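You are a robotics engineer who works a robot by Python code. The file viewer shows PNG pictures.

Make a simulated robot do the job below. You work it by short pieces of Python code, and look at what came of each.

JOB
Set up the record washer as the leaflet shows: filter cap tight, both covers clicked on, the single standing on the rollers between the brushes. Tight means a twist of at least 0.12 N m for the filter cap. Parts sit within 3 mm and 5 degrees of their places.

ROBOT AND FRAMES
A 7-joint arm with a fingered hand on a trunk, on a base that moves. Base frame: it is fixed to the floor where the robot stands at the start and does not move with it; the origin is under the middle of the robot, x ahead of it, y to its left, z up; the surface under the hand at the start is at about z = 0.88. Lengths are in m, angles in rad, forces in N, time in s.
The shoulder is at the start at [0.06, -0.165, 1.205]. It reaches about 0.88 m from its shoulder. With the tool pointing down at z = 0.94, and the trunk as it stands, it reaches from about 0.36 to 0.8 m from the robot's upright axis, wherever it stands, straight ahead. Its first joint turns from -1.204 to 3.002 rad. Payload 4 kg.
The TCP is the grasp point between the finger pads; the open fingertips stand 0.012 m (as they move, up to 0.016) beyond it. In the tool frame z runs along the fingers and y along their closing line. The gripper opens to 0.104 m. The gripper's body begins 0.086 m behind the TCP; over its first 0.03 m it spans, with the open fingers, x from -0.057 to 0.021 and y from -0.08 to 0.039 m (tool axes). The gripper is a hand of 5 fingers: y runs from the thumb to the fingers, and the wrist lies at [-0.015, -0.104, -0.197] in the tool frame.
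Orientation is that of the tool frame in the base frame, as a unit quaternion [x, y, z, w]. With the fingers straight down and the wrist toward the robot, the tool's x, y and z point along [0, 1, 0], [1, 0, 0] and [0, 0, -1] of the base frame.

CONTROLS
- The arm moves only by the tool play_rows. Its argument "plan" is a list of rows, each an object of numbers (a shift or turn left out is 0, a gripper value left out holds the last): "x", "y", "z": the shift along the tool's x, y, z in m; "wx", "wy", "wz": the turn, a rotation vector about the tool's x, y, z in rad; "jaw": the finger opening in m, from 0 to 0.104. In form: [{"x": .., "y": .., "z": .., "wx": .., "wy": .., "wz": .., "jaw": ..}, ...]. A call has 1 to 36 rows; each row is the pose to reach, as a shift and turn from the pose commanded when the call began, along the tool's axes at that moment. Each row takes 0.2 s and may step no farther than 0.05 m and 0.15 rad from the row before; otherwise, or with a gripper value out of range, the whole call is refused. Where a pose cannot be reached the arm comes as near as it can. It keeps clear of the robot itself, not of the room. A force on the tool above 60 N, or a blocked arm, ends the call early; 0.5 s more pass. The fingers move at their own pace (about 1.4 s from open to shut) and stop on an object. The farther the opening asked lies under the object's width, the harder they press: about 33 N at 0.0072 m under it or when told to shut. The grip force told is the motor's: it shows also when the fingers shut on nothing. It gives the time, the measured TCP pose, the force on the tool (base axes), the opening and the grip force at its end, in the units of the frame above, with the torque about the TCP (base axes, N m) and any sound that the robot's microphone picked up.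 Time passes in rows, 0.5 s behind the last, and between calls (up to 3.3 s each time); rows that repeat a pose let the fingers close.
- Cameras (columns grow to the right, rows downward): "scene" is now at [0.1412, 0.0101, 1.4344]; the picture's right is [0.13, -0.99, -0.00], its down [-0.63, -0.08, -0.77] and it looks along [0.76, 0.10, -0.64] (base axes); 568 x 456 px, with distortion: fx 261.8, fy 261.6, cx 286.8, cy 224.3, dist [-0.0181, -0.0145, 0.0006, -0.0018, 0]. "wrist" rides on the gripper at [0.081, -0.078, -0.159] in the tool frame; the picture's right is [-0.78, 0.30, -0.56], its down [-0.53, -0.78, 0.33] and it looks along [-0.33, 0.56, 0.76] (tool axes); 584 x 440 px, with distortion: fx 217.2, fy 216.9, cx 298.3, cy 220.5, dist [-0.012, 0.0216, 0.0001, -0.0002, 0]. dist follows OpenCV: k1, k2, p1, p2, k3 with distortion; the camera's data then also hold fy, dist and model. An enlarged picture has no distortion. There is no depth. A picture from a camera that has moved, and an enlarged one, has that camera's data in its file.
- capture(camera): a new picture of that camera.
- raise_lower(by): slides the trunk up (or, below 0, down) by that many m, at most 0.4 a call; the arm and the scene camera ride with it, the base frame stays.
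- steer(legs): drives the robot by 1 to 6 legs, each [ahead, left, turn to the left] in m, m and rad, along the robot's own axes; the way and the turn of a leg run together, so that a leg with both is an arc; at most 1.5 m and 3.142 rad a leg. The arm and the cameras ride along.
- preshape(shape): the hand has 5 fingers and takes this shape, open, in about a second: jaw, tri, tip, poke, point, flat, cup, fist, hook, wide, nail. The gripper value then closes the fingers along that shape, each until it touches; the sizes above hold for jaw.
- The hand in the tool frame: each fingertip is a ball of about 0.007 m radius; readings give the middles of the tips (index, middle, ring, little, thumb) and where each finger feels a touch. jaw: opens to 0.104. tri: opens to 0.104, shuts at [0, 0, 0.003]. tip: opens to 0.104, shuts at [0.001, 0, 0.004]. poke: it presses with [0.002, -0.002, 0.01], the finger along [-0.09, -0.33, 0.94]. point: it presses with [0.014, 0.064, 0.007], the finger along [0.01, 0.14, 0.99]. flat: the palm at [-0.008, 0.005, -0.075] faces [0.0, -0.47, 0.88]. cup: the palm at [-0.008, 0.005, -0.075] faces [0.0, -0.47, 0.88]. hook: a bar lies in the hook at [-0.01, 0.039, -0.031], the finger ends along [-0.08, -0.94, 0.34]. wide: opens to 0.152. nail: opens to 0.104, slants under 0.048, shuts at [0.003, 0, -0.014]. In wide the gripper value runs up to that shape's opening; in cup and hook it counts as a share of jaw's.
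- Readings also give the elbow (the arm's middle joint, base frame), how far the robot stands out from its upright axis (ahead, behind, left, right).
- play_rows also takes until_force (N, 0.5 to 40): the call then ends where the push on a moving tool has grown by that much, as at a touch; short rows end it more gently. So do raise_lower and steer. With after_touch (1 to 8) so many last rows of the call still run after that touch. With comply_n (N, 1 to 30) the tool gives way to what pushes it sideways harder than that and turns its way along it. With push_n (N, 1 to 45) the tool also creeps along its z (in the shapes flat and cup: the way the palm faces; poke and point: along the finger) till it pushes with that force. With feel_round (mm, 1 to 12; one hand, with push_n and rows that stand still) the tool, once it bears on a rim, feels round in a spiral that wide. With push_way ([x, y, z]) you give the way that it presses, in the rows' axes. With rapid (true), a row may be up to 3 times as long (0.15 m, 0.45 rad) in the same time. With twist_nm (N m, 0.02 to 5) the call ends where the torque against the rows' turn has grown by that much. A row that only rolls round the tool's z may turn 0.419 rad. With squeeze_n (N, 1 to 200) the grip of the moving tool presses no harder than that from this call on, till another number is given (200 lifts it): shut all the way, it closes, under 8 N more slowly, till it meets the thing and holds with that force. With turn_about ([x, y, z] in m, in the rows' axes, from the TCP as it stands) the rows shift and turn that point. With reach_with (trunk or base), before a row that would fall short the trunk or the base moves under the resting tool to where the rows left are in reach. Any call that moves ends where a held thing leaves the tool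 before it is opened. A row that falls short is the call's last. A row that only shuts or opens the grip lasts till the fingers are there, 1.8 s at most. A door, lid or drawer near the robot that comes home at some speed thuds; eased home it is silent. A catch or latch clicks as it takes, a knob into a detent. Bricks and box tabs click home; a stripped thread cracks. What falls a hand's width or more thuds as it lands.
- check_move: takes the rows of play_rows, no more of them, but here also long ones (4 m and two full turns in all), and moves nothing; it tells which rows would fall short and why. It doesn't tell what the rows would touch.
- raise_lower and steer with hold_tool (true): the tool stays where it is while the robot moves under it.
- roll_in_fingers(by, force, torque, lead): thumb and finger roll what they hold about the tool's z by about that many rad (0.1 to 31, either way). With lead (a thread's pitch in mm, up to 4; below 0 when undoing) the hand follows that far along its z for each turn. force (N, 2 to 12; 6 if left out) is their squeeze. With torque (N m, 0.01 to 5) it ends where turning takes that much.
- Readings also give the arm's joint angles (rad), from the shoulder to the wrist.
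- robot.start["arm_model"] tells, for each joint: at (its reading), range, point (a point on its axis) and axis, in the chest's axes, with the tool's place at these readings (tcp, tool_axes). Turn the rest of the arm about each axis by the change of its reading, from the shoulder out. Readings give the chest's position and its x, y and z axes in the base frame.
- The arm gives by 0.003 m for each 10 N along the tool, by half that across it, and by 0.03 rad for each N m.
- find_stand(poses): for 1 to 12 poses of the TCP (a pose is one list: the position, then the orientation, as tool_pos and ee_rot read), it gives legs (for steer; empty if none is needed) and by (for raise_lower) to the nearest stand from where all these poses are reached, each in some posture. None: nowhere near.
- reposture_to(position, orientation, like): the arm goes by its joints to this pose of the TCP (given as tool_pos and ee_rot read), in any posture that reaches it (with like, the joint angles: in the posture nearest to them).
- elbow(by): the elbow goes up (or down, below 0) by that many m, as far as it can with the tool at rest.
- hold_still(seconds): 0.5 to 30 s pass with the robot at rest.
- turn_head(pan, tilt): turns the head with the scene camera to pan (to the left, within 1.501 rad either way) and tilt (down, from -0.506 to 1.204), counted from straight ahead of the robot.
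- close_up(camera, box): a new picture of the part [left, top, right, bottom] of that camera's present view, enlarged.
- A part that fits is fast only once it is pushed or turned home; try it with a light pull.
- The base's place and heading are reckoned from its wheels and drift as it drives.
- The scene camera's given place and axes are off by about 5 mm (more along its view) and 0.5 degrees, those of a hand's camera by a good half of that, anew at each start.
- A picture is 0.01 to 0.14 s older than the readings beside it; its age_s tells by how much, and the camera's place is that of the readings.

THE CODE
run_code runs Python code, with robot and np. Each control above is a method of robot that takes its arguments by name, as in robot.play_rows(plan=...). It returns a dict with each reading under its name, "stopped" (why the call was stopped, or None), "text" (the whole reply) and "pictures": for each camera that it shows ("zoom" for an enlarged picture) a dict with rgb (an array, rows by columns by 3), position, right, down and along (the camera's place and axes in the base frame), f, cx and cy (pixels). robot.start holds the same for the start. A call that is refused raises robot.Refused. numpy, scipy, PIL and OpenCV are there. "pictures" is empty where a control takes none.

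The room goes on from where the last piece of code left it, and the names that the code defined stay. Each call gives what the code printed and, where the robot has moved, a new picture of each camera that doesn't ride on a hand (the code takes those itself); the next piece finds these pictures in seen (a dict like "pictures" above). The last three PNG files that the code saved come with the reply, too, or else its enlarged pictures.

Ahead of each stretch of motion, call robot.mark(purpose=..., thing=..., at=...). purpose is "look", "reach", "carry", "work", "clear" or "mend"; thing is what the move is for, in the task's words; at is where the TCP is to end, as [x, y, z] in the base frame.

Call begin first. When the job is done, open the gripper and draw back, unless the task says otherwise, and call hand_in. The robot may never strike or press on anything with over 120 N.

Request:
begin()

```text
The code runs in /workdir/runs/start0.
t: 0.0
tool_pos: [0.5153, 0.0848, 1.2261]
ee_rot: [0.707, 0.708, 0.001, -0.001]
wrist_force: [0.6, 0.0, -0.3]
wrist_torque: [0.02, 0.01, -0.02]
finger_gap: 0.1038
finger_force: 0.0
shape: jaw
fingertips: [[0.0062, 0.0578, 0.0021], [-0.0112, 0.0596, 0.0043], [-0.0276, 0.0589, 0.0], [-0.0426, 0.057, -0.0185], [-0.0001, -0.0588, 0.0016]]
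joint angles: [2.011, 0.271, -1.421, 1.665, -1.761, 1.682, -1.772]
elbow: [0.3587, -0.2372, 1.35]
trunk travel left (down, up): [-0.7, 0.21]
robot x, y, heading: [0.0008, 0.0011, 0.0]
stands out: [0.591, 0.24, 0.24, 0.3]
chest position: [0.0031, -0.0011, 1.2042]
chest axes: [[1.0, 0.0, -0.0028], [0.0, 1.0, 0.0012], [0.0028, -0.0012, 1.0]]
head pan, tilt: [0.134, 0.691]
at 0 s; pictures: scene
```

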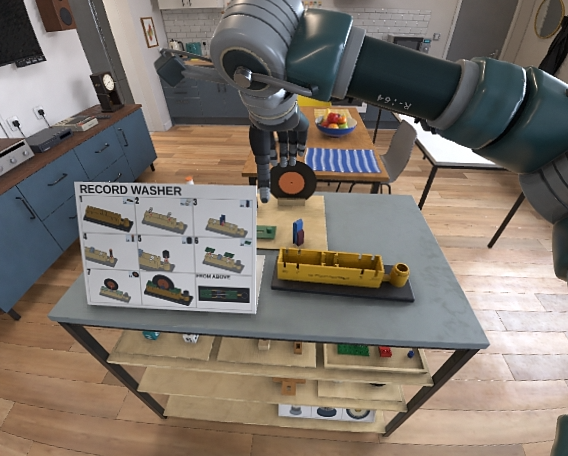

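```python
import numpy as np, cv2
from PIL import Image
print(robot.start.keys())
print(robot.start['arm_model'])
def save(p,name):
    Image.fromarray(p['rgb']).save(name)
r=robot.close_up(camera='scene',box=[70,175,265,320]); save(r['pictures']['zoom'],'a.png'); print(r['text'])
r=robot.close_up(camera='scene',box=[240,150,430,310]); save(r['pictures']['zoom'],'b.png')
r=robot.capture(camera='wrist'); save(r['pictures']['wrist'],'c.png'); print(r['text'])
```

```text
dict_keys(['stopped', 'text', 't', 'tool_pos', 'ee_rot', 'wrist_force', 'wrist_torque', 'finger_gap', 'finger_force', 'shape', 'fingertips', 'joint angles', 'elbow', 'trunk travel left (down, up)', 'robot x, y, heading', 'stands out', 'chest position', 'chest axes', 'head pan, tilt', 'pictures', 'arm_model'])
{'at': [2.01114, 0.27, -1.42, 1.66522, -1.76121, 1.68267, -1.77151], 'range': [[-1.15192, 2.96706], [-0.40143, 2.56563], [-2.56563, 2.56563], [0.03491, 2.51327], [-2.86234, 2.86234], [-2.00713, 2.00713], [-3.00197, 3.00197]], 'point': [[0.0567, -0.0936, 0.0002], [0.0567, -0.1636, 0.0003], [0.1455, -0.1908, 0.0424], [0.3562, -0.2351, 0.1458], [0.3832, -0.1388, 0.1758], [0.4029, 0.0731, 0.221], [0.4362, 0.073, 0.1772]], 'axis': [[0.0, -1.0, 0.0012], [0.4288, -0.0011, -0.9034], [0.8707, -0.2663, 0.4135], [-0.4601, -0.1438, 0.8761], [0.0909, 0.974, 0.2076], [-0.7802, 0.1993, -0.593], [0.6049, -0.0013, -0.7963]], 'slides': [False, False, False, False, False, False, False], 'tcp': [0.5082, 0.0878, 0.0241], 'tool_axes': [[0.0007, 1.0, -0.0011], [1.0, -0.0007, 0.0038], [0.0038, -0.0011, -1.0]]}
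2.85 times; it has an f, cx and cy of its own
taken
at 0 s; pictures: a.png, b.png, c.png
```

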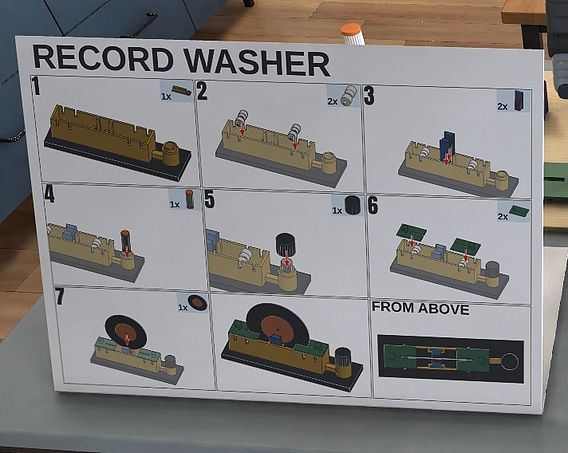

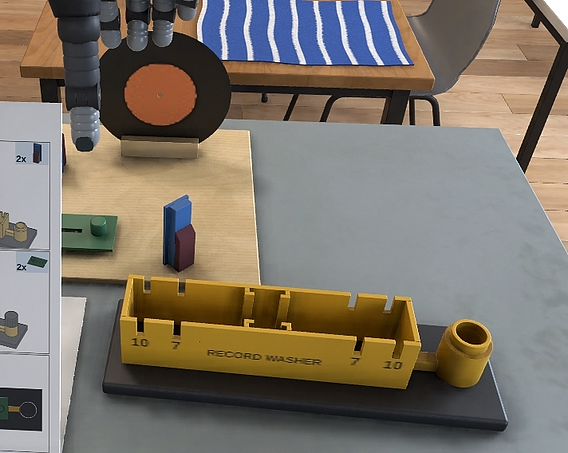

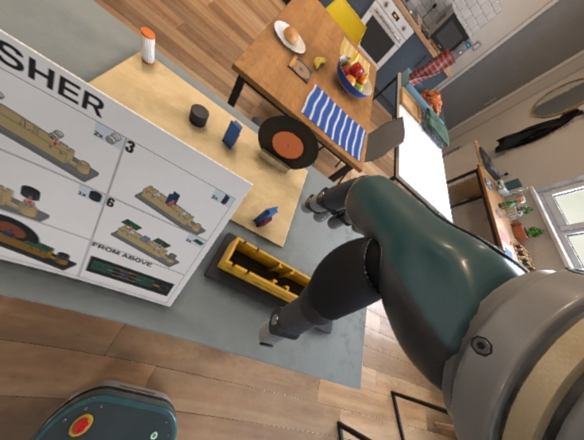

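```python
ims=[]
def zoom(box,cam='scene'):
    return robot.close_up(camera=cam,box=box)['pictures']['zoom']
boxes=[[78,192,142,244],[134,192,198,244],[190,195,254,247],[80,228,144,280],[136,228,200,280],[190,232,254,284],[83,262,147,314],[136,262,200,314],[192,264,256,316]]
zs=[zoom(b) for b in boxes]
print([z['rgb'].shape for z in zs])
for k in range(3):
    Image.fromarray(np.hstack([z['rgb'] for z in zs[3*k:3*k+3]])).save(f'l{k}.png')
```

```text
[(453, 568, 3), (453, 568, 3), (453, 568, 3), (453, 568, 3), (453, 568, 3), (453, 568, 3), (453, 568, 3), (453, 568, 3), (453, 568, 3)]
at 0 s; pictures: l0.png, l1.png, l2.png
```

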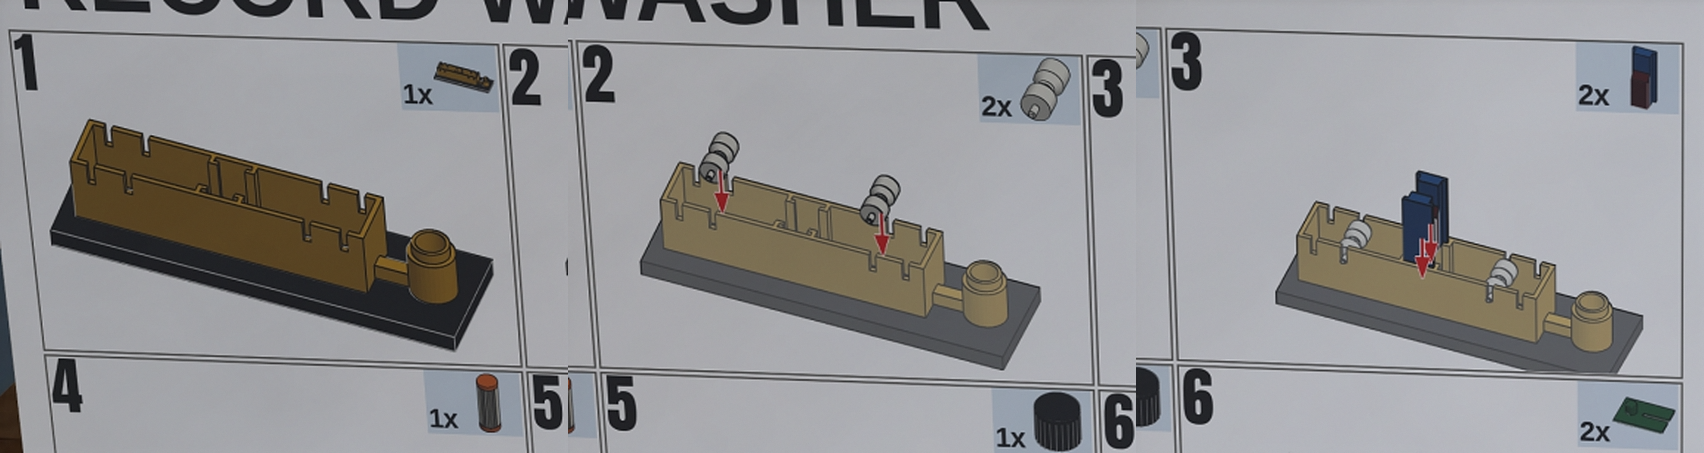

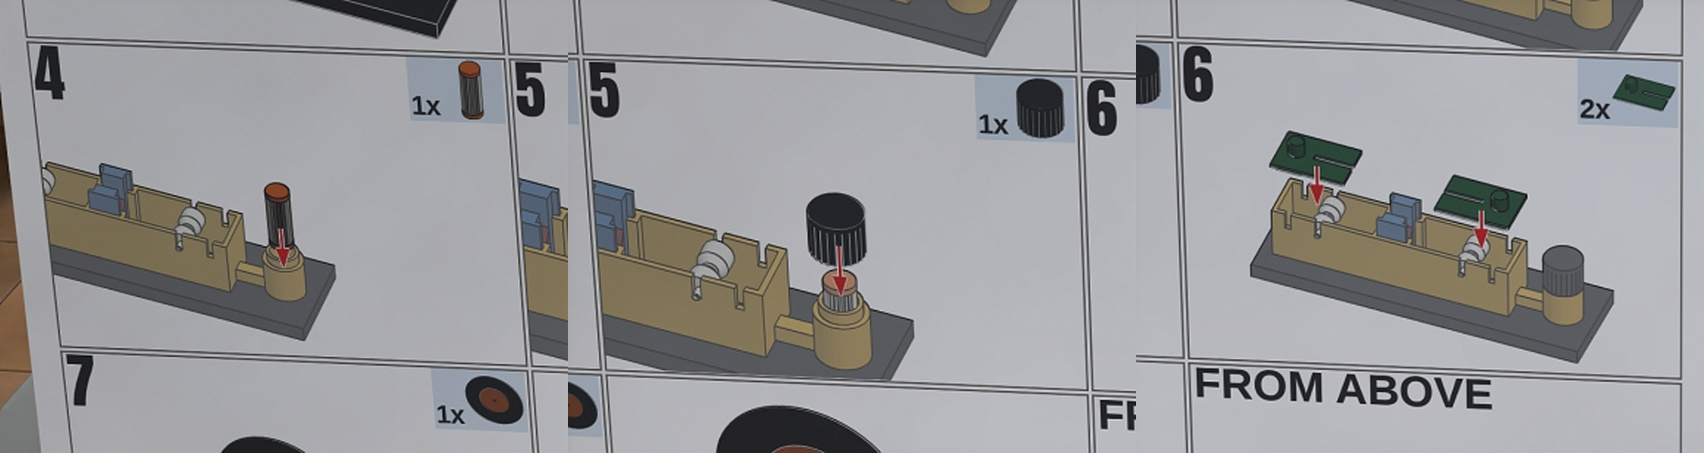

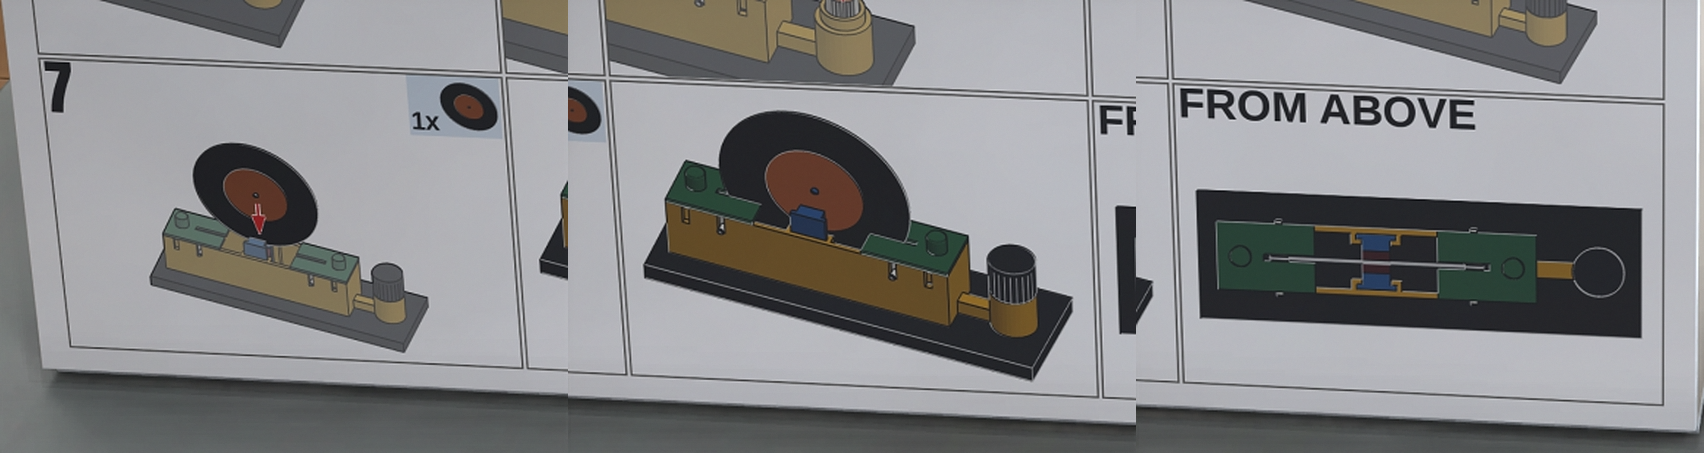

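```python
def show(zs,name):
    h=max(z['rgb'].shape[0] for z in zs)
    Image.fromarray(np.hstack([np.pad(z['rgb'],((0,h-z['rgb'].shape[0]),(0,0),(0,0))) for z in zs])).save(name)
S0a=zoom([268,228,358,300]); S0b=zoom([335,235,425,307]); S0c=zoom([250,180,340,252])
show([S0a,S0b],'a.png')
W0a=zoom([90,10,330,190],'wrist'); W0b=zoom([180,170,340,320],'wrist')
show([W0a,W0b],'b.png')
show([S0c,zoom([194,278,254,310])],'c.png')
for z in (S0a,W0a): print({k:v for k,v in z.items() if k!='rgb'})
print({k:v for k,v in robot.start['pictures']['scene'].items() if k!='rgb'})
```

```text
{'position': array([0.1412, 0.0101, 1.4344]), 'right': array([ 0.1336, -0.991 , -0.0015]), 'down': array([-0.6336, -0.0843, -0.769 ]), 'along': array([ 0.762 ,  0.1037, -0.6392]), 'f': 1639.9, 'cx': 118.6, 'cy': -23.2, 'age_s': 0.08}
{'position': array([0.4372, 0.1662, 1.3853]), 'right': array([ 0.2964, -0.7761,  0.5565]), 'down': array([-0.7772, -0.5347, -0.3318]), 'along': array([ 0.5551, -0.3342, -0.7617]), 'f': 532.0, 'cx': 506.2, 'cy': 514.6, 'age_s': 0.069}
{'position': array([0.1412, 0.0101, 1.4344]), 'right': array([ 0.1336, -0.991 , -0.0015]), 'down': array([-0.6336, -0.0843, -0.769 ]), 'along': array([ 0.762 ,  0.1037, -0.6392]), 'f': 261.8, 'cx': 286.8, 'cy': 224.3, 'fy': 261.6, 'dist': array([-0.0181, -0.0145,  0.0006, -0.0018,  0.    ]), 'model': 'radial', 'age_s': 0.08}
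at 0 s; pictures: a.png, b.png, c.png
```

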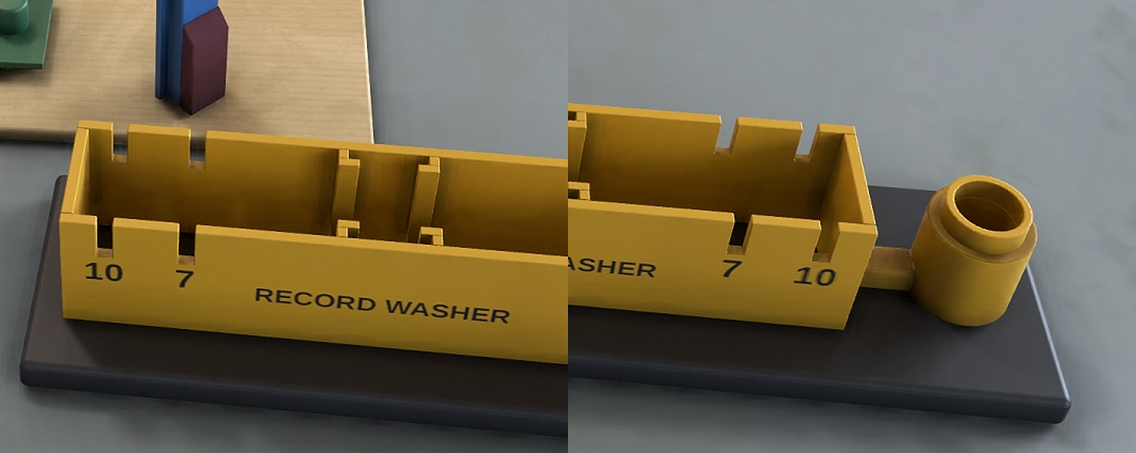

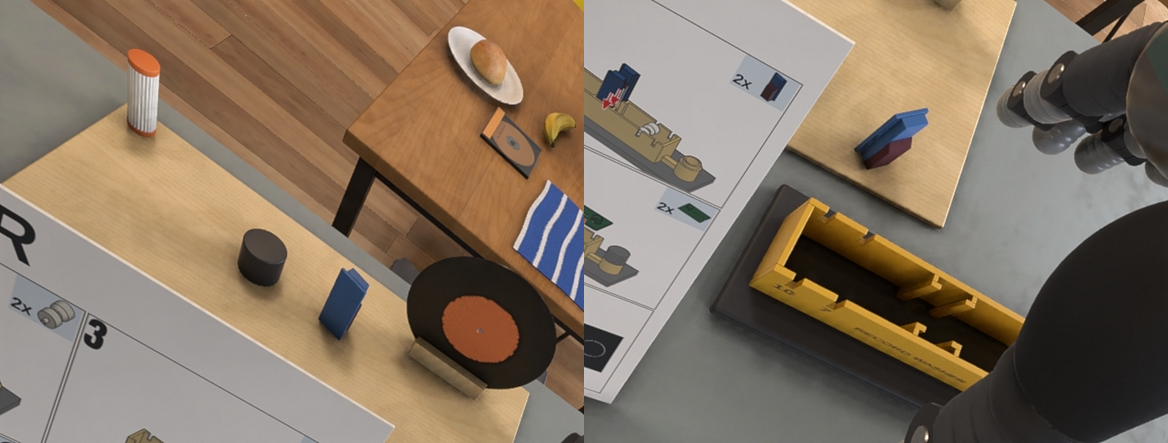

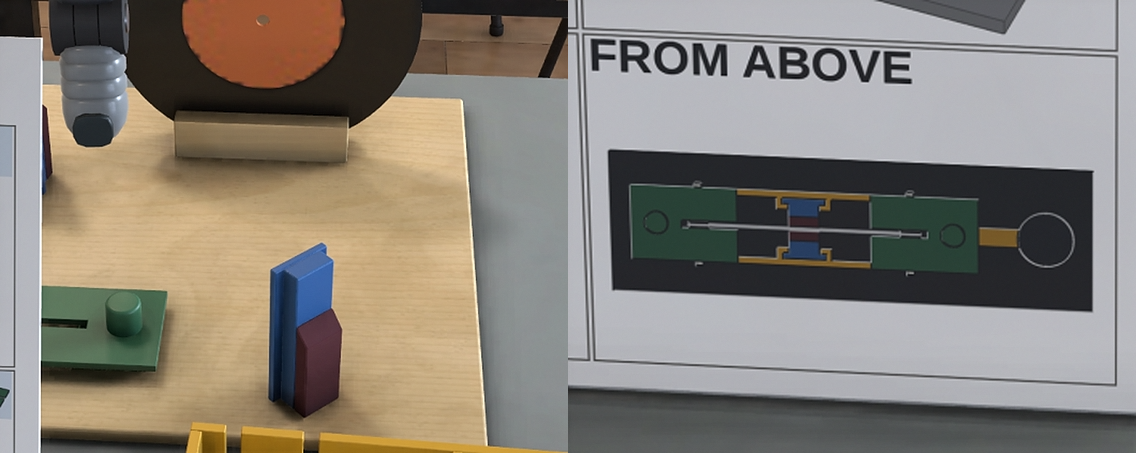

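```python
from scipy.spatial.transform import Rotation as Rot
def ray(p,u,v):
    if 'dist' in p:
        K=np.array([[p['f'],0,p['cx']],[0,p.get('fy',p['f']),p['cy']],[0,0,1.]])
        x,y=cv2.undistortPoints(np.array([[[u,v]]],float),K,np.array(p['dist'],float))[0,0]
    else:
        x=(u-p['cx'])/p['f']; y=(v-p['cy'])/p['f']
    d=np.array(p['along'])+x*np.array(p['right'])+y*np.array(p['down'])
    return np.array(p['position'],float),d/np.linalg.norm(d)
def onz(p,u,v,z):
    o,d=ray(p,u,v); return o+d*(z-o[2])/d[2]
def tri(*obs):
    A=np.zeros((3,3));b=np.zeros(3);rs=[]
    for p,u,v in obs:
        o,d=ray(p,u,v);M=np.eye(3)-np.outer(d,d);A+=M;b+=M@o;rs.append((o,M))
    X=np.linalg.solve(A,b)
    return X,[round(float(np.linalg.norm(M@(X-o))),4) for o,M in rs]
def proj(p,X):
    X=np.atleast_2d(X)-np.array(p['position'])
    c=np.stack([X@p['right'],X@p['down'],X@p['along']],1)
    if 'dist' in p:
        K=np.array([[p['f'],0,p['cx']],[0,p.get('fy',p['f']),p['cy']],[0,0,1.]])
        return cv2.projectPoints(c,np.zeros(3),np.zeros(3),K,np.array(p['dist'],float))[0][:,0]
    return np.stack([p['cx']+p['f']*c[:,0]/c[:,2],p['cy']+p['f']*c[:,1]/c[:,2]],1)
np.set_printoptions(precision=4,suppress=True,linewidth=160)
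S0=robot.start['pictures']['scene']; W0=robot.capture(camera='wrist')['pictures']['wrist']
print('leaflet top right',tri((S0,257,186),(W0,253,181)))
print('leaflet bottom right',tri((S0,256,314),(W0,169,306)))
print('basin NL top',tri((S0a,61,214),(W0b,750-584,277)))
print('basin FL top',tri((S0a,80,121),(W0b,811-584,197)))
print('board near right',tri((S0a,373,143),(W0b,943-584,226)))
print('record centre',tri((S0c,263,20),(W0a,480,331)))
for n,uv in dict(NL=(49,315),NR=(489,345),FR=(417,196)).items(): print(n,onz(S0,*uv,0.88))
for n,uv in dict(filt=(142,132),cap=(260,275),brush2=(335,330)).items(): print(n,onz(W0a,*uv,0.89))
print('brush1',onz(S0c,300,405,0.89),'cover',onz(S0c,124,325,0.90))
print('filter housing',onz(S0b,988-568,205,0.95))
```

```text
leaflet top right (array([0.6384, 0.1439, 1.1242]), [0.002, 0.002])
leaflet bottom right (array([0.4681, 0.1301, 0.8745]), [0.0016, 0.0016])
basin NL top (array([0.5608, 0.0968, 0.9558]), [0.0075, 0.0075])
basin FL top (array([0.6314, 0.0926, 0.9426]), [0.0011, 0.0011])
board near right (array([ 0.6996, -0.0373,  0.8798]), [0.0028, 0.0028])
record centre (array([0.9459, 0.0985, 0.9563]), [0.0045, 0.0045])
NL [0.3914 0.6173 0.88  ]
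NR [ 0.4544 -0.3902  0.88  ]
FR [ 1.0368 -0.3731  0.88  ]
filt [0.9364 0.4849 0.89  ]
cap [0.8745 0.3175 0.89  ]
brush2 [0.8748 0.2268 0.89  ]
brush1 [0.7016 0.0538 0.89  ] cover [0.7361 0.1447 0.9   ]
filter housing [ 0.5922 -0.2102  0.95  ]
at 0 s; pictures: none, as the robot has not moved
```

```python
A=zoom([0,260,260,440],'wrist'); B=zoom([40,280,300,456]); C=zoom([260,280,520,456])
show([A],'a.png'); show([B,C],'b.png')
print('dining',onz(S0,247,177,0.75),onz(S0,390,180,0.75))
for z in (0.87,0.88):
  print('table near edge from wrist',onz(W0,360,388,z),onz(W0,100,318,z),onz(W0,0,291,z))
print('corner',tri((S0,489,346),(W0,360,388)))
print('leg foot',onz(S0,163,418,0),onz(S0,385,435,0))
for z in (0.2,0.3): print('base',onz(W0,120,387,z),onz(W0,170,403,z),onz(W0,75,398,z),onz(W0,40,425,z),onz(W0,177,435,z))
print('leaflet TL',onz(S0,74,181,1.124),'BL',onz(S0,88,305,0.878))
```

```text
dining [1.3138 0.3793 0.75  ] [ 1.3828 -0.3599  0.75  ]
table near edge from wrist [ 0.4612 -0.4132  0.87  ] [0.4159 0.2133 0.87  ] [0.4135 0.3331 0.87  ]
table near edge from wrist [ 0.4608 -0.402   0.88  ] [0.4163 0.2124 0.88  ] [0.414  0.3298 0.88  ]
corner (array([ 0.4581, -0.397 ,  0.8776]), [0.0057, 0.0057])
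leg foot [0.3983 0.6184 0.    ] [ 0.4678 -0.3824  0.    ]
base [0.2182 0.0756 0.2   ] [ 0.207  -0.1172  0.2   ] [0.1724 0.1761 0.2   ] [0.1096 0.2077 0.2   ] [ 0.1286 -0.1991  0.2   ]
base [0.2367 0.0832 0.3   ] [ 0.2264 -0.0933  0.3   ] [0.1947 0.1752 0.3   ] [0.1372 0.2042 0.3   ] [ 0.1546 -0.1682  0.3   ]
leaflet TL [0.6047 0.5822 1.124 ] BL [0.4328 0.5426 0.878 ]
at 0 s; pictures: a.png, b.png
```

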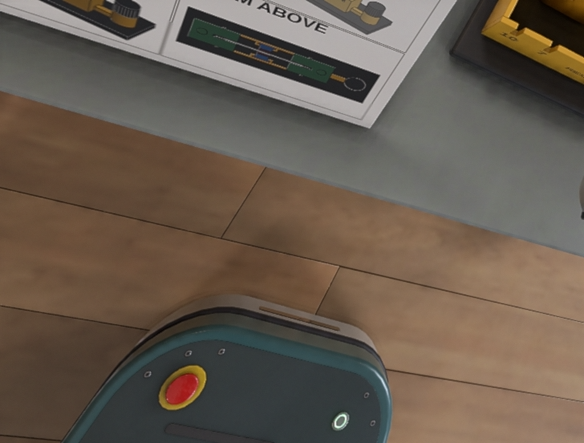

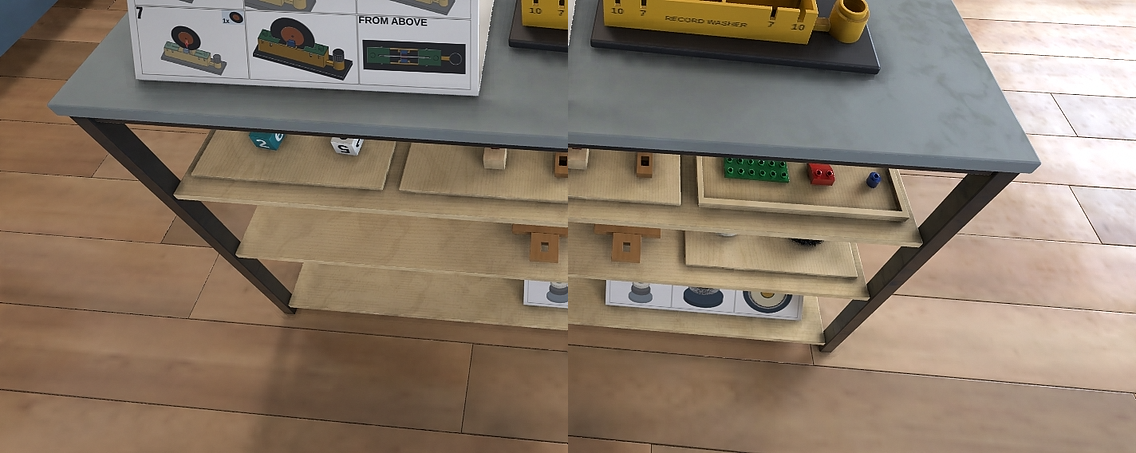

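```python
from scipy.optimize import least_squares
AM=robot.start['arm_model']
q0=np.array(AM['at']); PT=np.array(AM['point']); AX=np.array(AM['axis']); AX/=np.linalg.norm(AX,axis=1)[:,None]
RNG=np.array(AM['range']); T0=np.array(AM['tcp']); R0=np.array(AM['tool_axes']).T
def fk(q):
    R=np.eye(3);t=np.zeros(3);pts=[]
    for i in range(7):
        pts.append(R@PT[i]+t)
        Ri=Rot.from_rotvec(AX[i]*(q[i]-q0[i])).as_matrix()
        t=t+R@(PT[i]-Ri@PT[i]);R=R@Ri
    return R@T0+t,R@R0,np.array(pts)
def Rz(a): return Rot.from_euler('z',a).as_matrix()
def down(yaw,tilt=0,roll=0):
    # tool y (thumb->fingers) has heading yaw; tilt>0: fingers point ahead along that heading
    R=Rz(yaw)@np.array([[0,1,0],[1,0,0],[0,0,-1.]]).T
    return R@Rot.from_rotvec([-tilt,0,0]).as_matrix()@Rot.from_rotvec([0,roll,0]).as_matrix()
def ik(P,R,stand,qi=None,w=0.002):
    x,y,h,z=stand; C=np.array([x,y,z]);Rc=Rz(h)
    Pl=Rc.T@(np.array(P)-C);Rl=Rc.T@R
    qi=q0 if qi is None else qi
    def f(q):
        p,r,_=fk(q)
        return np.r_[p-Pl,0.2*Rot.from_matrix(r@Rl.T).as_rotvec(),w*(q-qi)]
    s=least_squares(f,np.clip(qi,RNG[:,0]+.06,RNG[:,1]-.06),bounds=(RNG[:,0]+.05,RNG[:,1]-.05))
    pts=fk(s.x)[2]@Rc.T+C
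    return s.x,np.linalg.norm(s.fun[:6]),pts
print(np.linalg.norm(PT[3]-PT[1]),np.linalg.norm(PT[5]-PT[3]))
qq=q0.copy();qq[3]=0.3;p=fk(qq)[2];print('max',np.linalg.norm(p[5]-p[1]))
print(down(0),down(0,0.3))
T={'roll a':([.75,.42,.90],down(1.2)),'roll b':([.75,.42,.90],down(0.3)),'slotL':([.6,.04,.95],down(1.63)),'slotR':([.61,-.11,.95],down(1.63)),
'brush':([.6,-.03,.97],down(0.06)),'brush2':([.875,.227,.95],down(0.5)),'filter':([.936,.485,.95],down(0.5)),'house':([.59,-.21,.96],down(0)),'cap':([.875,.32,.92],down(0.3)),'record':([.946,.1,1.02],down(0.06))}
for st in [(0.12,0.3,0.06,1.3),(0.11,0.3,0.35,1.3),(0.10,0.3,0.7,1.3),(0.10,0.25,1.0,1.3)]:
    print(st)
    for n,(P,R) in T.items():
        q,e,pts=ik(P,R,st); print('  ',n,round(e,4),q.round(2),pts[3].round(2))
```

```text
0.34056240250503284 0.3206605214241379
max 0.6585761045428192
[[ 0.  1.  0.]
 [ 1.  0.  0.]
 [ 0.  0. -1.]] [[ 0.      0.9553  0.2955]
 [ 1.      0.      0.    ]
 [ 0.      0.2955 -0.9553]]
(0.12, 0.3, 0.06, 1.3)
   roll a 0.0386 [ 1.59  0.15 -2.34  1.24 -1.57  0.17 -2.95] [0.53 0.12 1.29]
   roll b 0.0 [ 1.32  0.2  -1.83  1.23 -2.35  0.86 -1.95] [0.51 0.11 1.21]
   slotL 0.1138 [ 1.55  1.   -2.52  1.21 -2.81 -1.07 -2.49] [ 0.4  -0.13  1.28]
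   slotR 0.0677 [ 1.16  0.78 -2.52  0.08 -2.81 -1.87 -2.34] [ 0.42 -0.08  1.19]
   brush 0.0001 [ 1.49  1.53 -1.93  2.01 -2.27  0.67 -2.31] [ 0.24 -0.2   1.29]
   brush2 0.0141 [ 1.46  0.43 -1.91  0.92 -1.58  0.54 -2.95] [0.51 0.04 1.26]
   filter 0.0616 [ 1.33 -0.25 -1.84  0.21 -1.58  0.49 -2.95] [0.49 0.26 1.22]
   house 0.0097 [ 0.11  1.71 -0.72  1.63 -1.62  0.32 -2.95] [ 0.22 -0.2   1.34]
   cap 0.0001 [ 1.3   0.17 -1.64  0.69 -1.93  0.68 -2.69] [0.51 0.12 1.21]
   record 0.0109 [ 1.47  0.37 -1.72  0.48 -1.58  0.74 -2.95] [0.51 0.05 1.27]
(0.11, 0.3, 0.35, 1.3)
   roll a 0.0274 [ 1.65  0.51 -2.41  1.37 -1.57  0.14 -2.95] [0.56 0.13 1.31]
   roll b 0.0 [ 1.32  0.59 -1.81  1.43 -2.42  0.89 -1.82] [0.54 0.1  1.22]
   slotL 0.0002 [-0.8   2.2  -0.36  1.61 -2.81 -0.83 -2.46] [ 0.46 -0.04  1.42]
   slotR 0.0003 [-0.96  2.06 -0.43  1.12 -2.81 -1.23 -2.57] [ 0.45 -0.07  1.37]
   brush 0.0001 [ 1.52  1.94 -1.98  2.05 -2.24  0.62 -2.39] [ 0.23 -0.17  1.3 ]
   brush2 0.0051 [ 1.45  0.84 -1.89  1.08 -1.58  0.53 -2.95] [0.53 0.02 1.27]
   filter 0.0319 [ 1.35  0.09 -1.77  0.29 -1.58  0.57 -2.95] [0.53 0.27 1.22]
   house 0.0173 [ 0.93  1.97 -1.7   1.66 -1.58  0.18 -2.95] [ 0.24 -0.17  1.37]
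   cap 0.0001 [ 1.32  0.63 -1.7   0.99 -2.01  0.67 -2.45] [0.54 0.09 1.23]
   record 0.0001 [ 1.38  0.82 -1.48  0.69 -1.75  0.81 -2.92] [0.53 0.03 1.26]
(0.1, 0.3, 0.7, 1.3)
   roll a 0.02 [ 1.74  0.98 -2.52  1.51 -1.64  0.12 -2.95] [0.58 0.13 1.32]
   roll b 0.0 [ 1.31  1.06 -1.84  1.63 -2.48  0.87 -1.68] [0.57 0.11 1.25]
   slotL 0.0002 [-0.13  2.01 -1.19  1.61 -2.81 -0.88 -2.56] [ 0.47 -0.02  1.43]
   slotR 0.0002 [ 0.01  1.81 -1.51  1.05 -2.81 -1.31 -2.64] [ 0.46 -0.04  1.36]
   brush 0.0001 [ 1.48  2.4  -2.    2.02 -2.08  0.5  -2.6 ] [ 0.22 -0.13  1.31]
   brush2 0.0037 [ 1.43  1.33 -1.89  1.24 -1.58  0.49 -2.95] [0.53 0.02 1.28]
   filter 0.0057 [ 1.34  0.59 -1.67  0.49 -1.59  0.64 -2.95] [0.58 0.26 1.23]
   house 0.0321 [ 1.13  2.31 -2.09  1.64 -1.57  0.06 -2.95] [ 0.27 -0.12  1.38]
   cap 0.0 [ 1.33  1.12 -1.8   1.21 -2.04  0.59 -2.29] [0.56 0.09 1.26]
   record 0.0001 [ 1.39  1.33 -1.64  0.88 -1.61  0.73 -2.88] [0.53 0.02 1.28]
(0.1, 0.25, 1.0, 1.3)
   roll a 0.0141 [ 1.8   1.34 -2.52  1.56 -1.71  0.2  -2.95] [0.59 0.11 1.31]
   roll b 0.0001 [ 1.33  1.33 -1.92  1.7  -2.51  0.86 -1.54] [0.59 0.11 1.27]
   slotL 0.0001 [ 0.5   2.1  -1.89  1.68 -2.81 -0.85 -2.59] [ 0.48 -0.02  1.43]
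   slotR 0.0001 [ 0.83  2.   -2.39  1.14 -2.81 -1.27 -2.68] [ 0.48 -0.05  1.38]
   brush 0.0074 [ 1.04  2.52 -2.1   2.06 -2.81  0.19 -1.57] [ 0.32 -0.1   1.43]
   brush2 0.0001 [ 1.55  1.66 -2.05  1.32 -1.6   0.46 -2.89] [0.55 0.01 1.29]
   filter 0.0001 [ 1.24  0.94 -1.49  0.64 -1.72  0.67 -2.85] [0.6  0.24 1.23]
   house 0.0001 [ 1.04  2.45 -2.4   1.52 -2.35 -0.36 -1.99] [ 0.34 -0.1   1.42]
   cap 0.0 [ 1.38  1.43 -1.94  1.31 -2.09  0.55 -2.11] [0.58 0.08 1.28]
   record 0.0001 [ 1.69  1.71 -1.96  1.03 -1.67  0.72 -2.77] [0.54 0.   1.29]
at 0 s; pictures: none, as the robot has not moved
```

```python
rng=np.random.default_rng(0)
def margin(q): return np.minimum(q-RNG[:,0],RNG[:,1]-q).min()
def ikbest(P,R,stand,n=10,branch=None):
    x,y,h,z=stand; C=np.array([x,y,z]);Rc=Rz(h)
    Pl=Rc.T@(np.array(P)-C);Rl=Rc.T@R
    out=[]
    def f(q):
        p,r,_=fk(q)
        m=np.minimum(q-RNG[:,0],RNG[:,1]-q)
        return np.r_[p-Pl,0.2*Rot.from_matrix(r@Rl.T).as_rotvec(),0.003*np.maximum(0,0.8-m)]
    for k in range(n):
        qi=np.array([1.2,0.6,-1.4,1.4,0,0,0])+rng.normal(size=7)*[.5,.3,.5,.2,1.5,.8,1.8]
        s=least_squares(f,np.clip(qi,RNG[:,0]+.06,RNG[:,1]-.06),bounds=(RNG[:,0]+.02,RNG[:,1]-.02),max_nfev=40)
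        if np.linalg.norm(s.fun[:6])<1e-3: out.append((s.x,fk(s.x)[2][3]@Rc.T+C))
    out.sort(key=lambda o:-margin(o[0]))
    res=[]
    for q,e in out:
        if all(np.abs(q-r[0]).max()>0.8 for r in res): res.append((q,e))
    return res
import time;t=time.time()
for st in [(0.12,0.2,0.06,1.3),(0.1,0.2,0.6,1.35)]:
    print(st)
    for yaw in (-1.5,0.06,0.8,1.63):
        for q,e in ikbest([.6,.04,.95],down(yaw),st,n=8)[:3]: print('  ',yaw,q.round(2),e.round(2),round(margin(q),2))
print(time.time()-t)
```

```text
(0.12, 0.2, 0.06, 1.3)
   -1.5 [ 1.61  0.61 -2.11  1.84 -1.88  1.69 -0.29] [ 0.49 -0.12  1.3 ] 0.32
   -1.5 [ 1.51  0.65 -1.97  1.84  1.19 -1.78  2.82] [ 0.48 -0.13  1.28] 0.19
   -1.5 [ 0.3  -0.31  0.01  1.84  2.1   1.94 -2.  ] [0.29 0.15 1.  ] 0.07
   0.06 [ 0.54  1.05 -0.89  2.16  0.51 -1.22  1.03] [ 0.31 -0.24  1.15] 0.35
   0.06 [ 1.28  1.14 -1.77  2.16  0.53 -1.04  1.37] [ 0.36 -0.25  1.25] 0.35
   0.06 [ 1.15  1.14 -1.62  2.16 -2.61  1.07 -1.82] [ 0.35 -0.25  1.24] 0.25
   0.8 [ 0.55  1.14 -0.84  1.99  1.16 -0.87 -0.03] [ 0.3  -0.26  1.17] 0.52
   0.8 [ 1.32  1.22 -1.77  1.99  1.21 -0.57  0.15] [ 0.33 -0.26  1.26] 0.52
   0.8 [ 1.47  1.21 -1.95  1.99 -1.93  0.52 -2.95] [ 0.34 -0.26  1.28] 0.05
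   1.63 [ 1.18  1.08 -1.51  1.67 -1.16  1.    1.92] [ 0.37 -0.24  1.23] 0.84
   1.63 [ 0.79  1.01 -0.97  1.67  1.76 -1.21 -1.15] [ 0.35 -0.23  1.17] 0.8
(0.1, 0.2, 0.6, 1.35)
   -1.5 [ 1.24  1.33 -1.86  1.97 -2.09  1.67 -0.25] [ 0.5  -0.12  1.31] 0.34
   -1.5 [ 0.72  1.33 -1.27  1.97  0.96 -1.78  2.82] [ 0.48 -0.13  1.28] 0.18
   -1.5 [ 0.25 -0.23  0.71  1.97 -0.99 -1.74  1.08] [0.29 0.2  1.03] 0.18
   0.06 [-0.1   1.77 -0.88  2.19  0.08 -0.78  2.08] [ 0.44 -0.17  1.4 ] 0.32
   0.06 [ 0.84  1.72 -1.7   2.19  0.17 -0.8   1.84] [ 0.41 -0.2   1.37] 0.32
   0.06 [-1.01  2.38 -0.46  2.19  2.84  0.87 -0.04] [0.55 0.02 1.46] 0.02
   0.8 [-0.2   1.88 -0.88  2.01  2.1   0.22 -0.53] [ 0.45 -0.16  1.43] 0.5
   0.8 [ 0.33  1.8  -1.28  2.01 -0.3  -0.1   1.77] [ 0.42 -0.19  1.41] 0.5
   0.8 [ 0.69  1.79 -1.57  2.01  0.47 -0.11  0.95] [ 0.4  -0.2   1.39] 0.5
   1.63 [-0.23  1.77 -0.68  1.72 -0.3   0.58  1.18] [ 0.45 -0.16  1.4 ] 0.79
   1.63 [ 0.59  1.68 -1.36  1.72 -0.62  0.65  1.42] [ 0.43 -0.19  1.37] 0.79
   1.63 [ 1.15  1.69 -1.85  1.72  2.41 -0.69 -1.64] [ 0.41 -0.2   1.35] 0.45
6.842015266418457
at 0 s; pictures: none, as the robot has not moved
```

```python
def brief(r):
    print('stop:',r.get('stopped'),'| t',r['t'],'pos',r['tool_pos'],'rot',r['ee_rot'],'F',r['wrist_force'],'T',r['wrist_torque'],'gap',r['finger_gap'],'grip',r['finger_force'])
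    print('   q',r['joint angles'],'elbow',r['elbow'],'base',r['robot x, y, heading'],'chest',r['chest position'])
def leg_to(x,y,h,cur):
    d=Rz(-cur[2])[:2,:2]@np.array([x-cur[0],y-cur[1]]);th=h-cur[2]
    if abs(th)>1e-6:
        V=np.array([[np.sin(th),-(1-np.cos(th))],[1-np.cos(th),np.sin(th)]])/th
        d=np.linalg.solve(V,d)
    return [float(d[0]),float(d[1]),float(th)]
robot.mark(purpose='reach',thing='first roller',at=[0.63,0.41,1.346])
r=robot.raise_lower(by=0.12); brief(r)
r=robot.steer(legs=[leg_to(0.12,0.30,0.0626,r['robot x, y, heading'])]); brief(r); print(r['text'])
last=r
W1=robot.capture(camera='wrist')['pictures']['wrist']; save(W1,'a.png')
```

```text
stop: None | t 2.0 pos [0.5149, 0.086, 1.3454] rot [0.707, 0.708, 0.0, -0.002] F [-0.1, 0.6, 0.4] T [0.01, 0.02, -0.01] gap 0.1038 grip 0.1
   q [2.012, 0.271, -1.422, 1.663, -1.759, 1.679, -1.772] elbow [0.3591, -0.2385, 1.4687] base [0.0008, 0.0011, 0.0] chest [0.0042, -0.001, 1.3247]
stop: None | t 4.7 pos [0.6269, 0.4136, 1.3481] rot [0.686, 0.728, 0.0, -0.002] F [-0.1, -0.2, 0.1] T [-0.01, 0.01, -0.03] gap 0.1038 grip 0.0
   q [2.014, 0.271, -1.421, 1.663, -1.756, 1.681, -1.772] elbow [0.4903, 0.085, 1.4714] base [0.1198, 0.2944, 0.062] chest [0.1233, 0.2956, 1.3235]
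t: 4.7
tool_pos: [0.6269, 0.4136, 1.3481]
ee_rot: [0.686, 0.728, 0.0, -0.002]
wrist_force: [-0.1, -0.2, 0.1]
wrist_torque: [-0.01, 0.01, -0.03]
finger_gap: 0.1038
finger_force: 0.0
shape: jaw
fingertips: [[0.0062, 0.0578, 0.0021], [-0.0112, 0.0596, 0.0043], [-0.0276, 0.0589, 0.0], [-0.0426, 0.057, -0.0185], [-0.0001, -0.0588, 0.0016]]
joint angles: [2.014, 0.271, -1.421, 1.663, -1.756, 1.681, -1.772]
elbow: [0.4903, 0.085, 1.4714]
trunk travel left (down, up): [-0.819, 0.091]
robot x, y, heading: [0.1198, 0.2944, 0.062]
stands out: [0.591, 0.24, 0.24, 0.299]
chest position: [0.1233, 0.2956, 1.3235]
chest axes: [[0.9981, 0.0615, -0.003], [-0.0615, 0.9981, 0.0007], [0.003, -0.0005, 1.0]]
head pan, tilt: [0.134, 0.691]
at 5 s; pictures: scene, a.png
```

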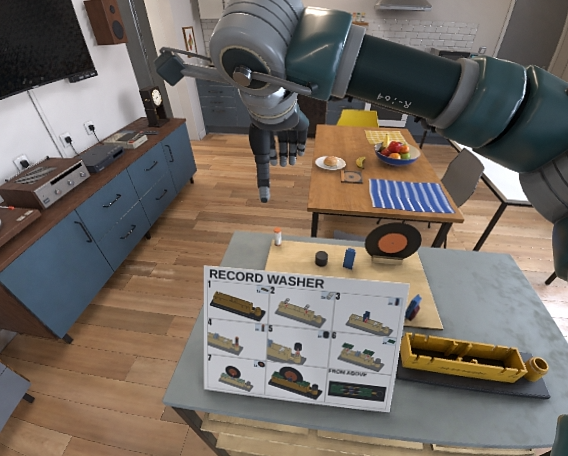

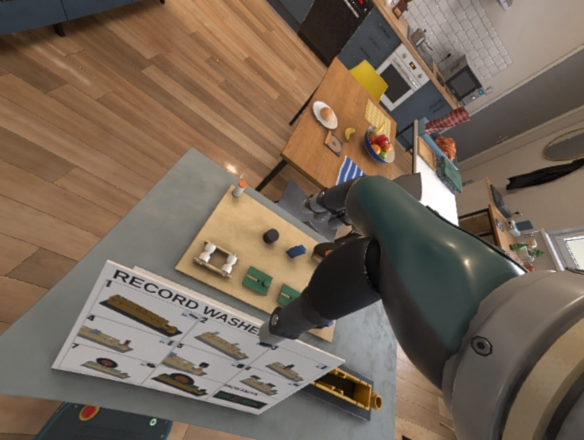

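```python
S1=seen['scene']
W1a=zoom([175,222,272,295],'wrist'); W1b=zoom([230,220,327,310],'wrist'); W1c=zoom([200,160,297,233],'wrist')
show([W1a,W1b,W1c],'a.png')
S1a=zoom([392,320,487,396]); S1b=zoom([465,330,560,406])
show([S1a,S1b],'b.png')
S1c=zoom([265,215,360,291]); S1d=zoom([340,215,435,291]); S1e=zoom([370,270,465,346])
show([S1c,S1d,S1e],'c.png')
print([z['rgb'].shape for z in (W1a,W1b,W1c,S1a)])
```

```text
[(443, 584, 3), (443, 584, 3), (443, 584, 3), (453, 568, 3)]
at 5 s; pictures: a.png, b.png, c.png
```

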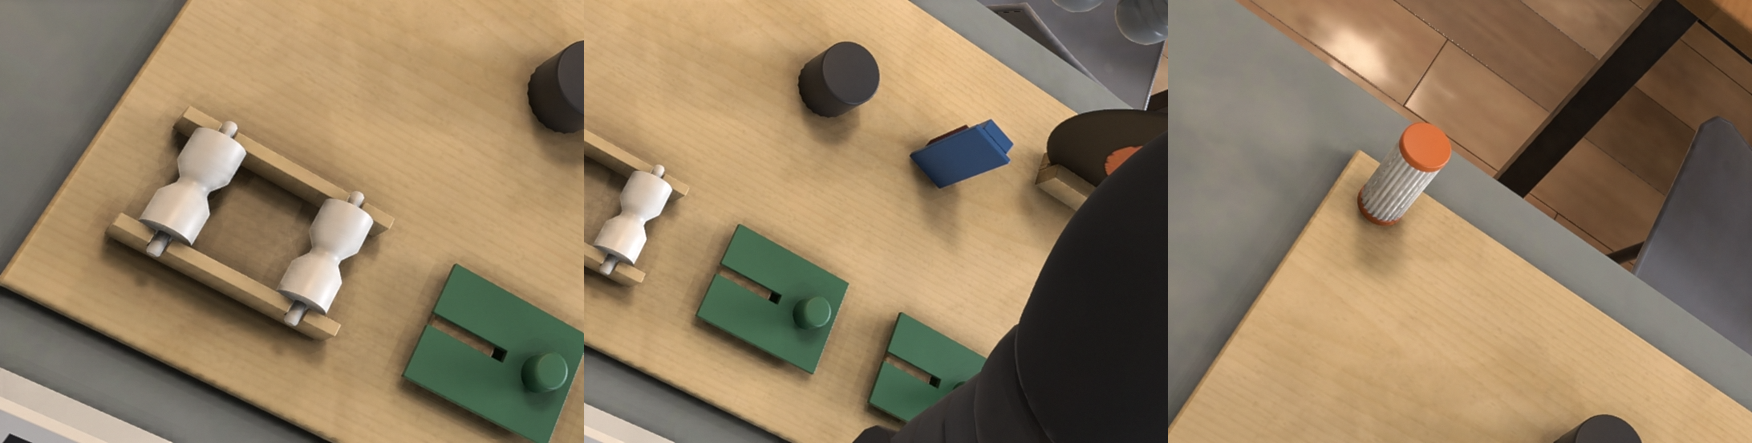

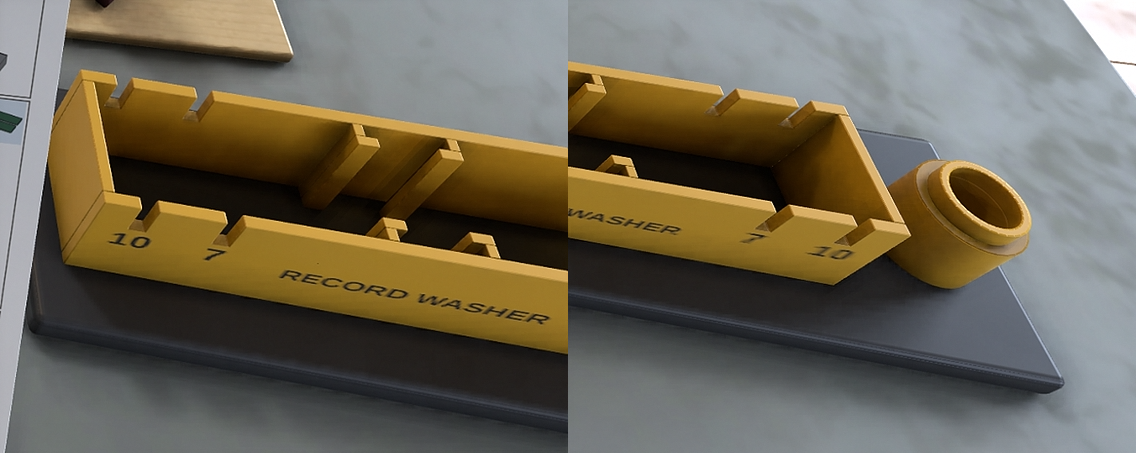

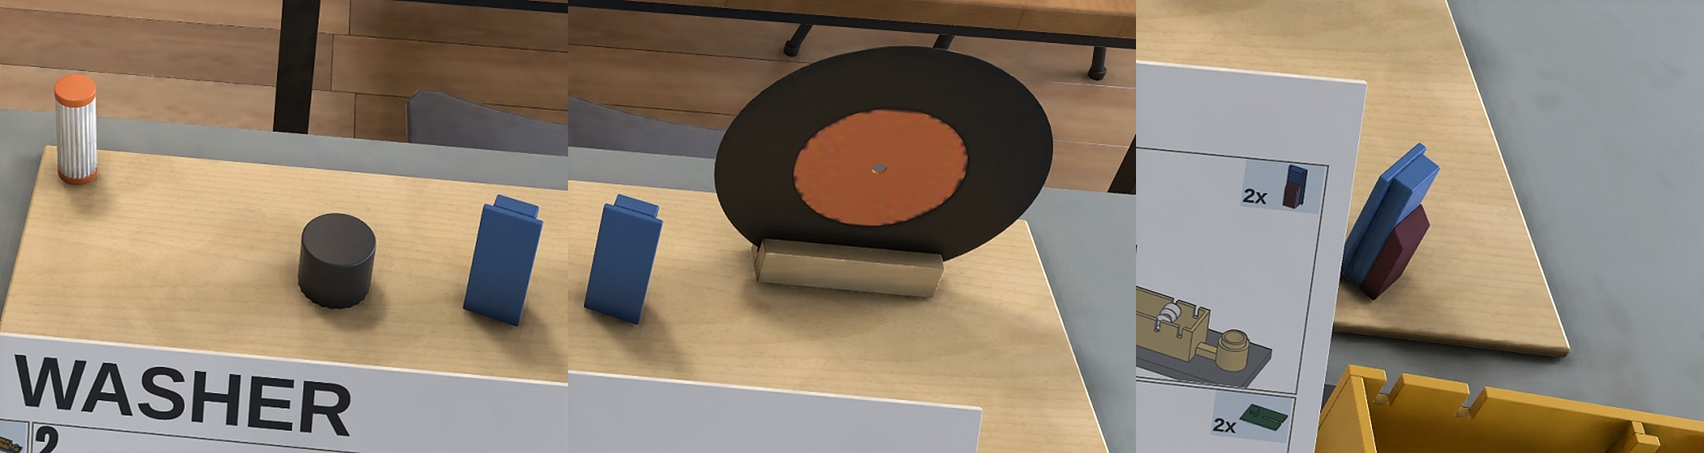

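```python
print('basin FL top outer',tri((S0a,80,121),(S1a,81,70),(W0b,811-584,197)))
print('basin NL top outer',tri((S0a,60,215),(S1a,103,203)))
print('basin NL bottom',tri((S0a,64,317),(S1a,62,264)))
print('basin FR top outer',tri((S0b,854-568,126),(S1b,846-568,106)))
print('basin NR top outer',tri((S0b,877-568,233),(S1b,911-568,236)))
print('basin NR bottom',tri((S0b,845-568,329),(S1b,834-568,284)))
print('housing top',tri((S0b,989-568,203),(S1b,984-568,197)))
print('filter top',tri((S1c,75,87),(W1c,1426-1168,146),(W0a,143,62)))
print('cap top',tri((S1c,338,238),(W1b,846-584,73),(W0a,264,247)))
print('record ctr',tri((S1d,879-568,168),(S0c,263,20),(W0a,480,331)))
print('brush2 bottom R',tri((S1c,518,325),(W1b,940-584,187),(W0a,339,339)))
print('brush2 top R',tri((S1c,543,222),(W1b,1012-584,162)))
print('brush2 bottom L',tri((S1c,464,309),(W1b,910-584,155),(W0a,319,319)))
print('brush1 top far',tri((S0c,324,244),(S1e,1421-1136,144)))
print('board NR',tri((S0a,373,140),(S1a,292,56),(S1e,1568-1136,349)))
print('board FL',tri((S1c,47,146),(W1c,1360-1168,151),(W0a,128,102)))
for z in (0.9,0.91):
  print(z,'roller A',onz(W1a,230,128,z),onz(W1a,155,250,z),'B',onz(W1a,357,198,z),onz(W1a,293,319,z))
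print('cover',[onz(W1b,u-584,v,0.895) for u,v in [(739,224),(849,283),(813,374),(696,316),(900,312),(868,402)]])
print('leaflet top',onz(W1,108,260,1.124),onz(W1,345,361,1.124),tri((W1,108,260),(S1,204,266),(S0,74,181)))
```

```text
basin FL top outer (array([0.6298, 0.0923, 0.9441]), [0.001, 0.0011, 0.0015])
basin NL top outer (array([0.5697, 0.0926, 0.949 ]), [0.0013, 0.0013])
basin NL bottom (array([0.5701, 0.092 , 0.8867]), [0.0004, 0.0004])
basin FR top outer (array([ 0.6304, -0.1655,  0.9488]), [0.0006, 0.0006])
basin NR top outer (array([ 0.5733, -0.1659,  0.9489]), [0.0001, 0.0001])
basin NR bottom (array([ 0.5744, -0.1676,  0.8879]), [0.0003, 0.0003])
housing top (array([ 0.6036, -0.2159,  0.9388]), [0.0001, 0.0001])
filter top (array([0.9347, 0.4848, 0.9592]), [0.0061, 0.0026, 0.0038])
cap top (array([0.8737, 0.3211, 0.9243]), [0.0039, 0.0007, 0.0033])
record ctr (array([0.9316, 0.0982, 0.9644]), [0.0035, 0.0034, 0.0066])
brush2 bottom R (array([0.8603, 0.2164, 0.8924]), [0.0056, 0.0021, 0.0039])
brush2 top R (array([0.8631, 0.2131, 0.9678]), [0.0041, 0.0041])
brush2 bottom L (array([0.8687, 0.2454, 0.8899]), [0.0057, 0.0021, 0.004])
brush1 top far (array([0.7386, 0.0481, 0.9592]), [0.0001, 0.0001])
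board NR (array([ 0.6955, -0.0342,  0.881 ]), [0.0016, 0.0009, 0.0007])
board FL (array([0.9545, 0.5097, 0.8899]), [0.0068, 0.0036, 0.004])
0.9 roller A [0.7601 0.4526 0.9   ] [0.6975 0.4487 0.9   ] B [0.7641 0.3865 0.9   ] [0.7018 0.3825 0.9   ]
0.91 roller A [0.7565 0.4532 0.91  ] [0.6949 0.4494 0.91  ] B [0.7605 0.3882 0.91  ] [0.6992 0.3842 0.91  ]
cover [array([0.7643, 0.3277, 0.895 ]), array([0.7699, 0.2472, 0.895 ]), array([0.7113, 0.2438, 0.895 ]), array([0.7058, 0.324 , 0.895 ]), array([0.7718, 0.2071, 0.895 ]), array([0.7137, 0.2034, 0.895 ])]
leaflet top [0.5853 0.5644 1.124 ] [0.6184 0.1172 1.124 ] (array([0.5851, 0.56  , 1.1358]), [0.0024, 0.0017, 0.0014])
at 5 s; pictures: none, as the robot has not moved
```

```python
def chestT(r): return np.array(r['chest position']),np.array(r['chest axes']).T
def armpts(r):
    C,Rc=chestT(r);p,R,pts=fk(np.array(r['joint angles']));return pts@Rc.T+C,Rc@p+C
pts,tc=armpts(last);print(pts,tc,last['tool_pos'])
def raydist(p,u,v,A,B):
    o,d=ray(p,u,v);e=(B-A)/np.linalg.norm(B-A);n=np.cross(d,e);n/=np.linalg.norm(n)
    s=np.linalg.lstsq(np.array([d,-e]).T,A-o,rcond=None)[0]
    return round(abs((A-o)@n),4),round(s[1],3)
for uv in [(368,37),(349,94),(440,58),(425,119),(475,58),(455,140),(510,62),(480,160),(330,10),(310,84),(360,30),(240,0),(215,45)]:
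    print(uv,raydist(S1,*uv,pts[5],pts[3]))
Z=zoom([140,0,380,192]); Z2=zoom([195,255,290,330]);
Z3=zoom([90,240,220,338],'wrist')
show([Z,Z2,Z3],'a.png')
P=np.array(last['tool_pos']);R=Rot.from_quat(last['ee_rot']).as_matrix()
print(proj(Z,[P+R@[0.081,-0.078,-0.159],pts[5],P+R@[0.11,-0.078,-0.159]]))
```

```text
[[0.1856 0.2057 1.3235]
 [0.19   0.1358 1.3235]
 [0.2802 0.114  1.3656]
 [0.4933 0.0824 1.4689]
 [0.5146 0.1801 1.499 ]
 [0.522  0.3927 1.5444]
 [0.555  0.3948 1.5005]] [0.6251 0.4143 1.347 ] [0.6269, 0.4136, 1.3481]
(368, 37) (np.float64(0.0151), np.float64(0.09))
(349, 94) (np.float64(0.0273), np.float64(0.091))
(440, 58) (np.float64(0.0174), np.float64(0.147))
(425, 119) (np.float64(0.0259), np.float64(0.159))
(475, 58) (np.float64(0.0249), np.float64(0.17))
(455, 140) (np.float64(0.0331), np.float64(0.19))
(510, 62) (np.float64(0.0304), np.float64(0.194))
(480, 160) (np.float64(0.0408), np.float64(0.216))
(330, 10) (np.float64(0.0239), np.float64(0.056))
(310, 84) (np.float64(0.0298), np.float64(0.057))
(360, 30) (np.float64(0.0177), np.float64(0.082))
(240, 0) (np.float64(0.0128), np.float64(-0.018))
(215, 45) (np.float64(0.0244), np.float64(-0.035))
[[ 97.0057 166.1269]
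 [280.752   67.8075]
 [ 37.7444 164.5424]]
at 5 s; pictures: a.png
```

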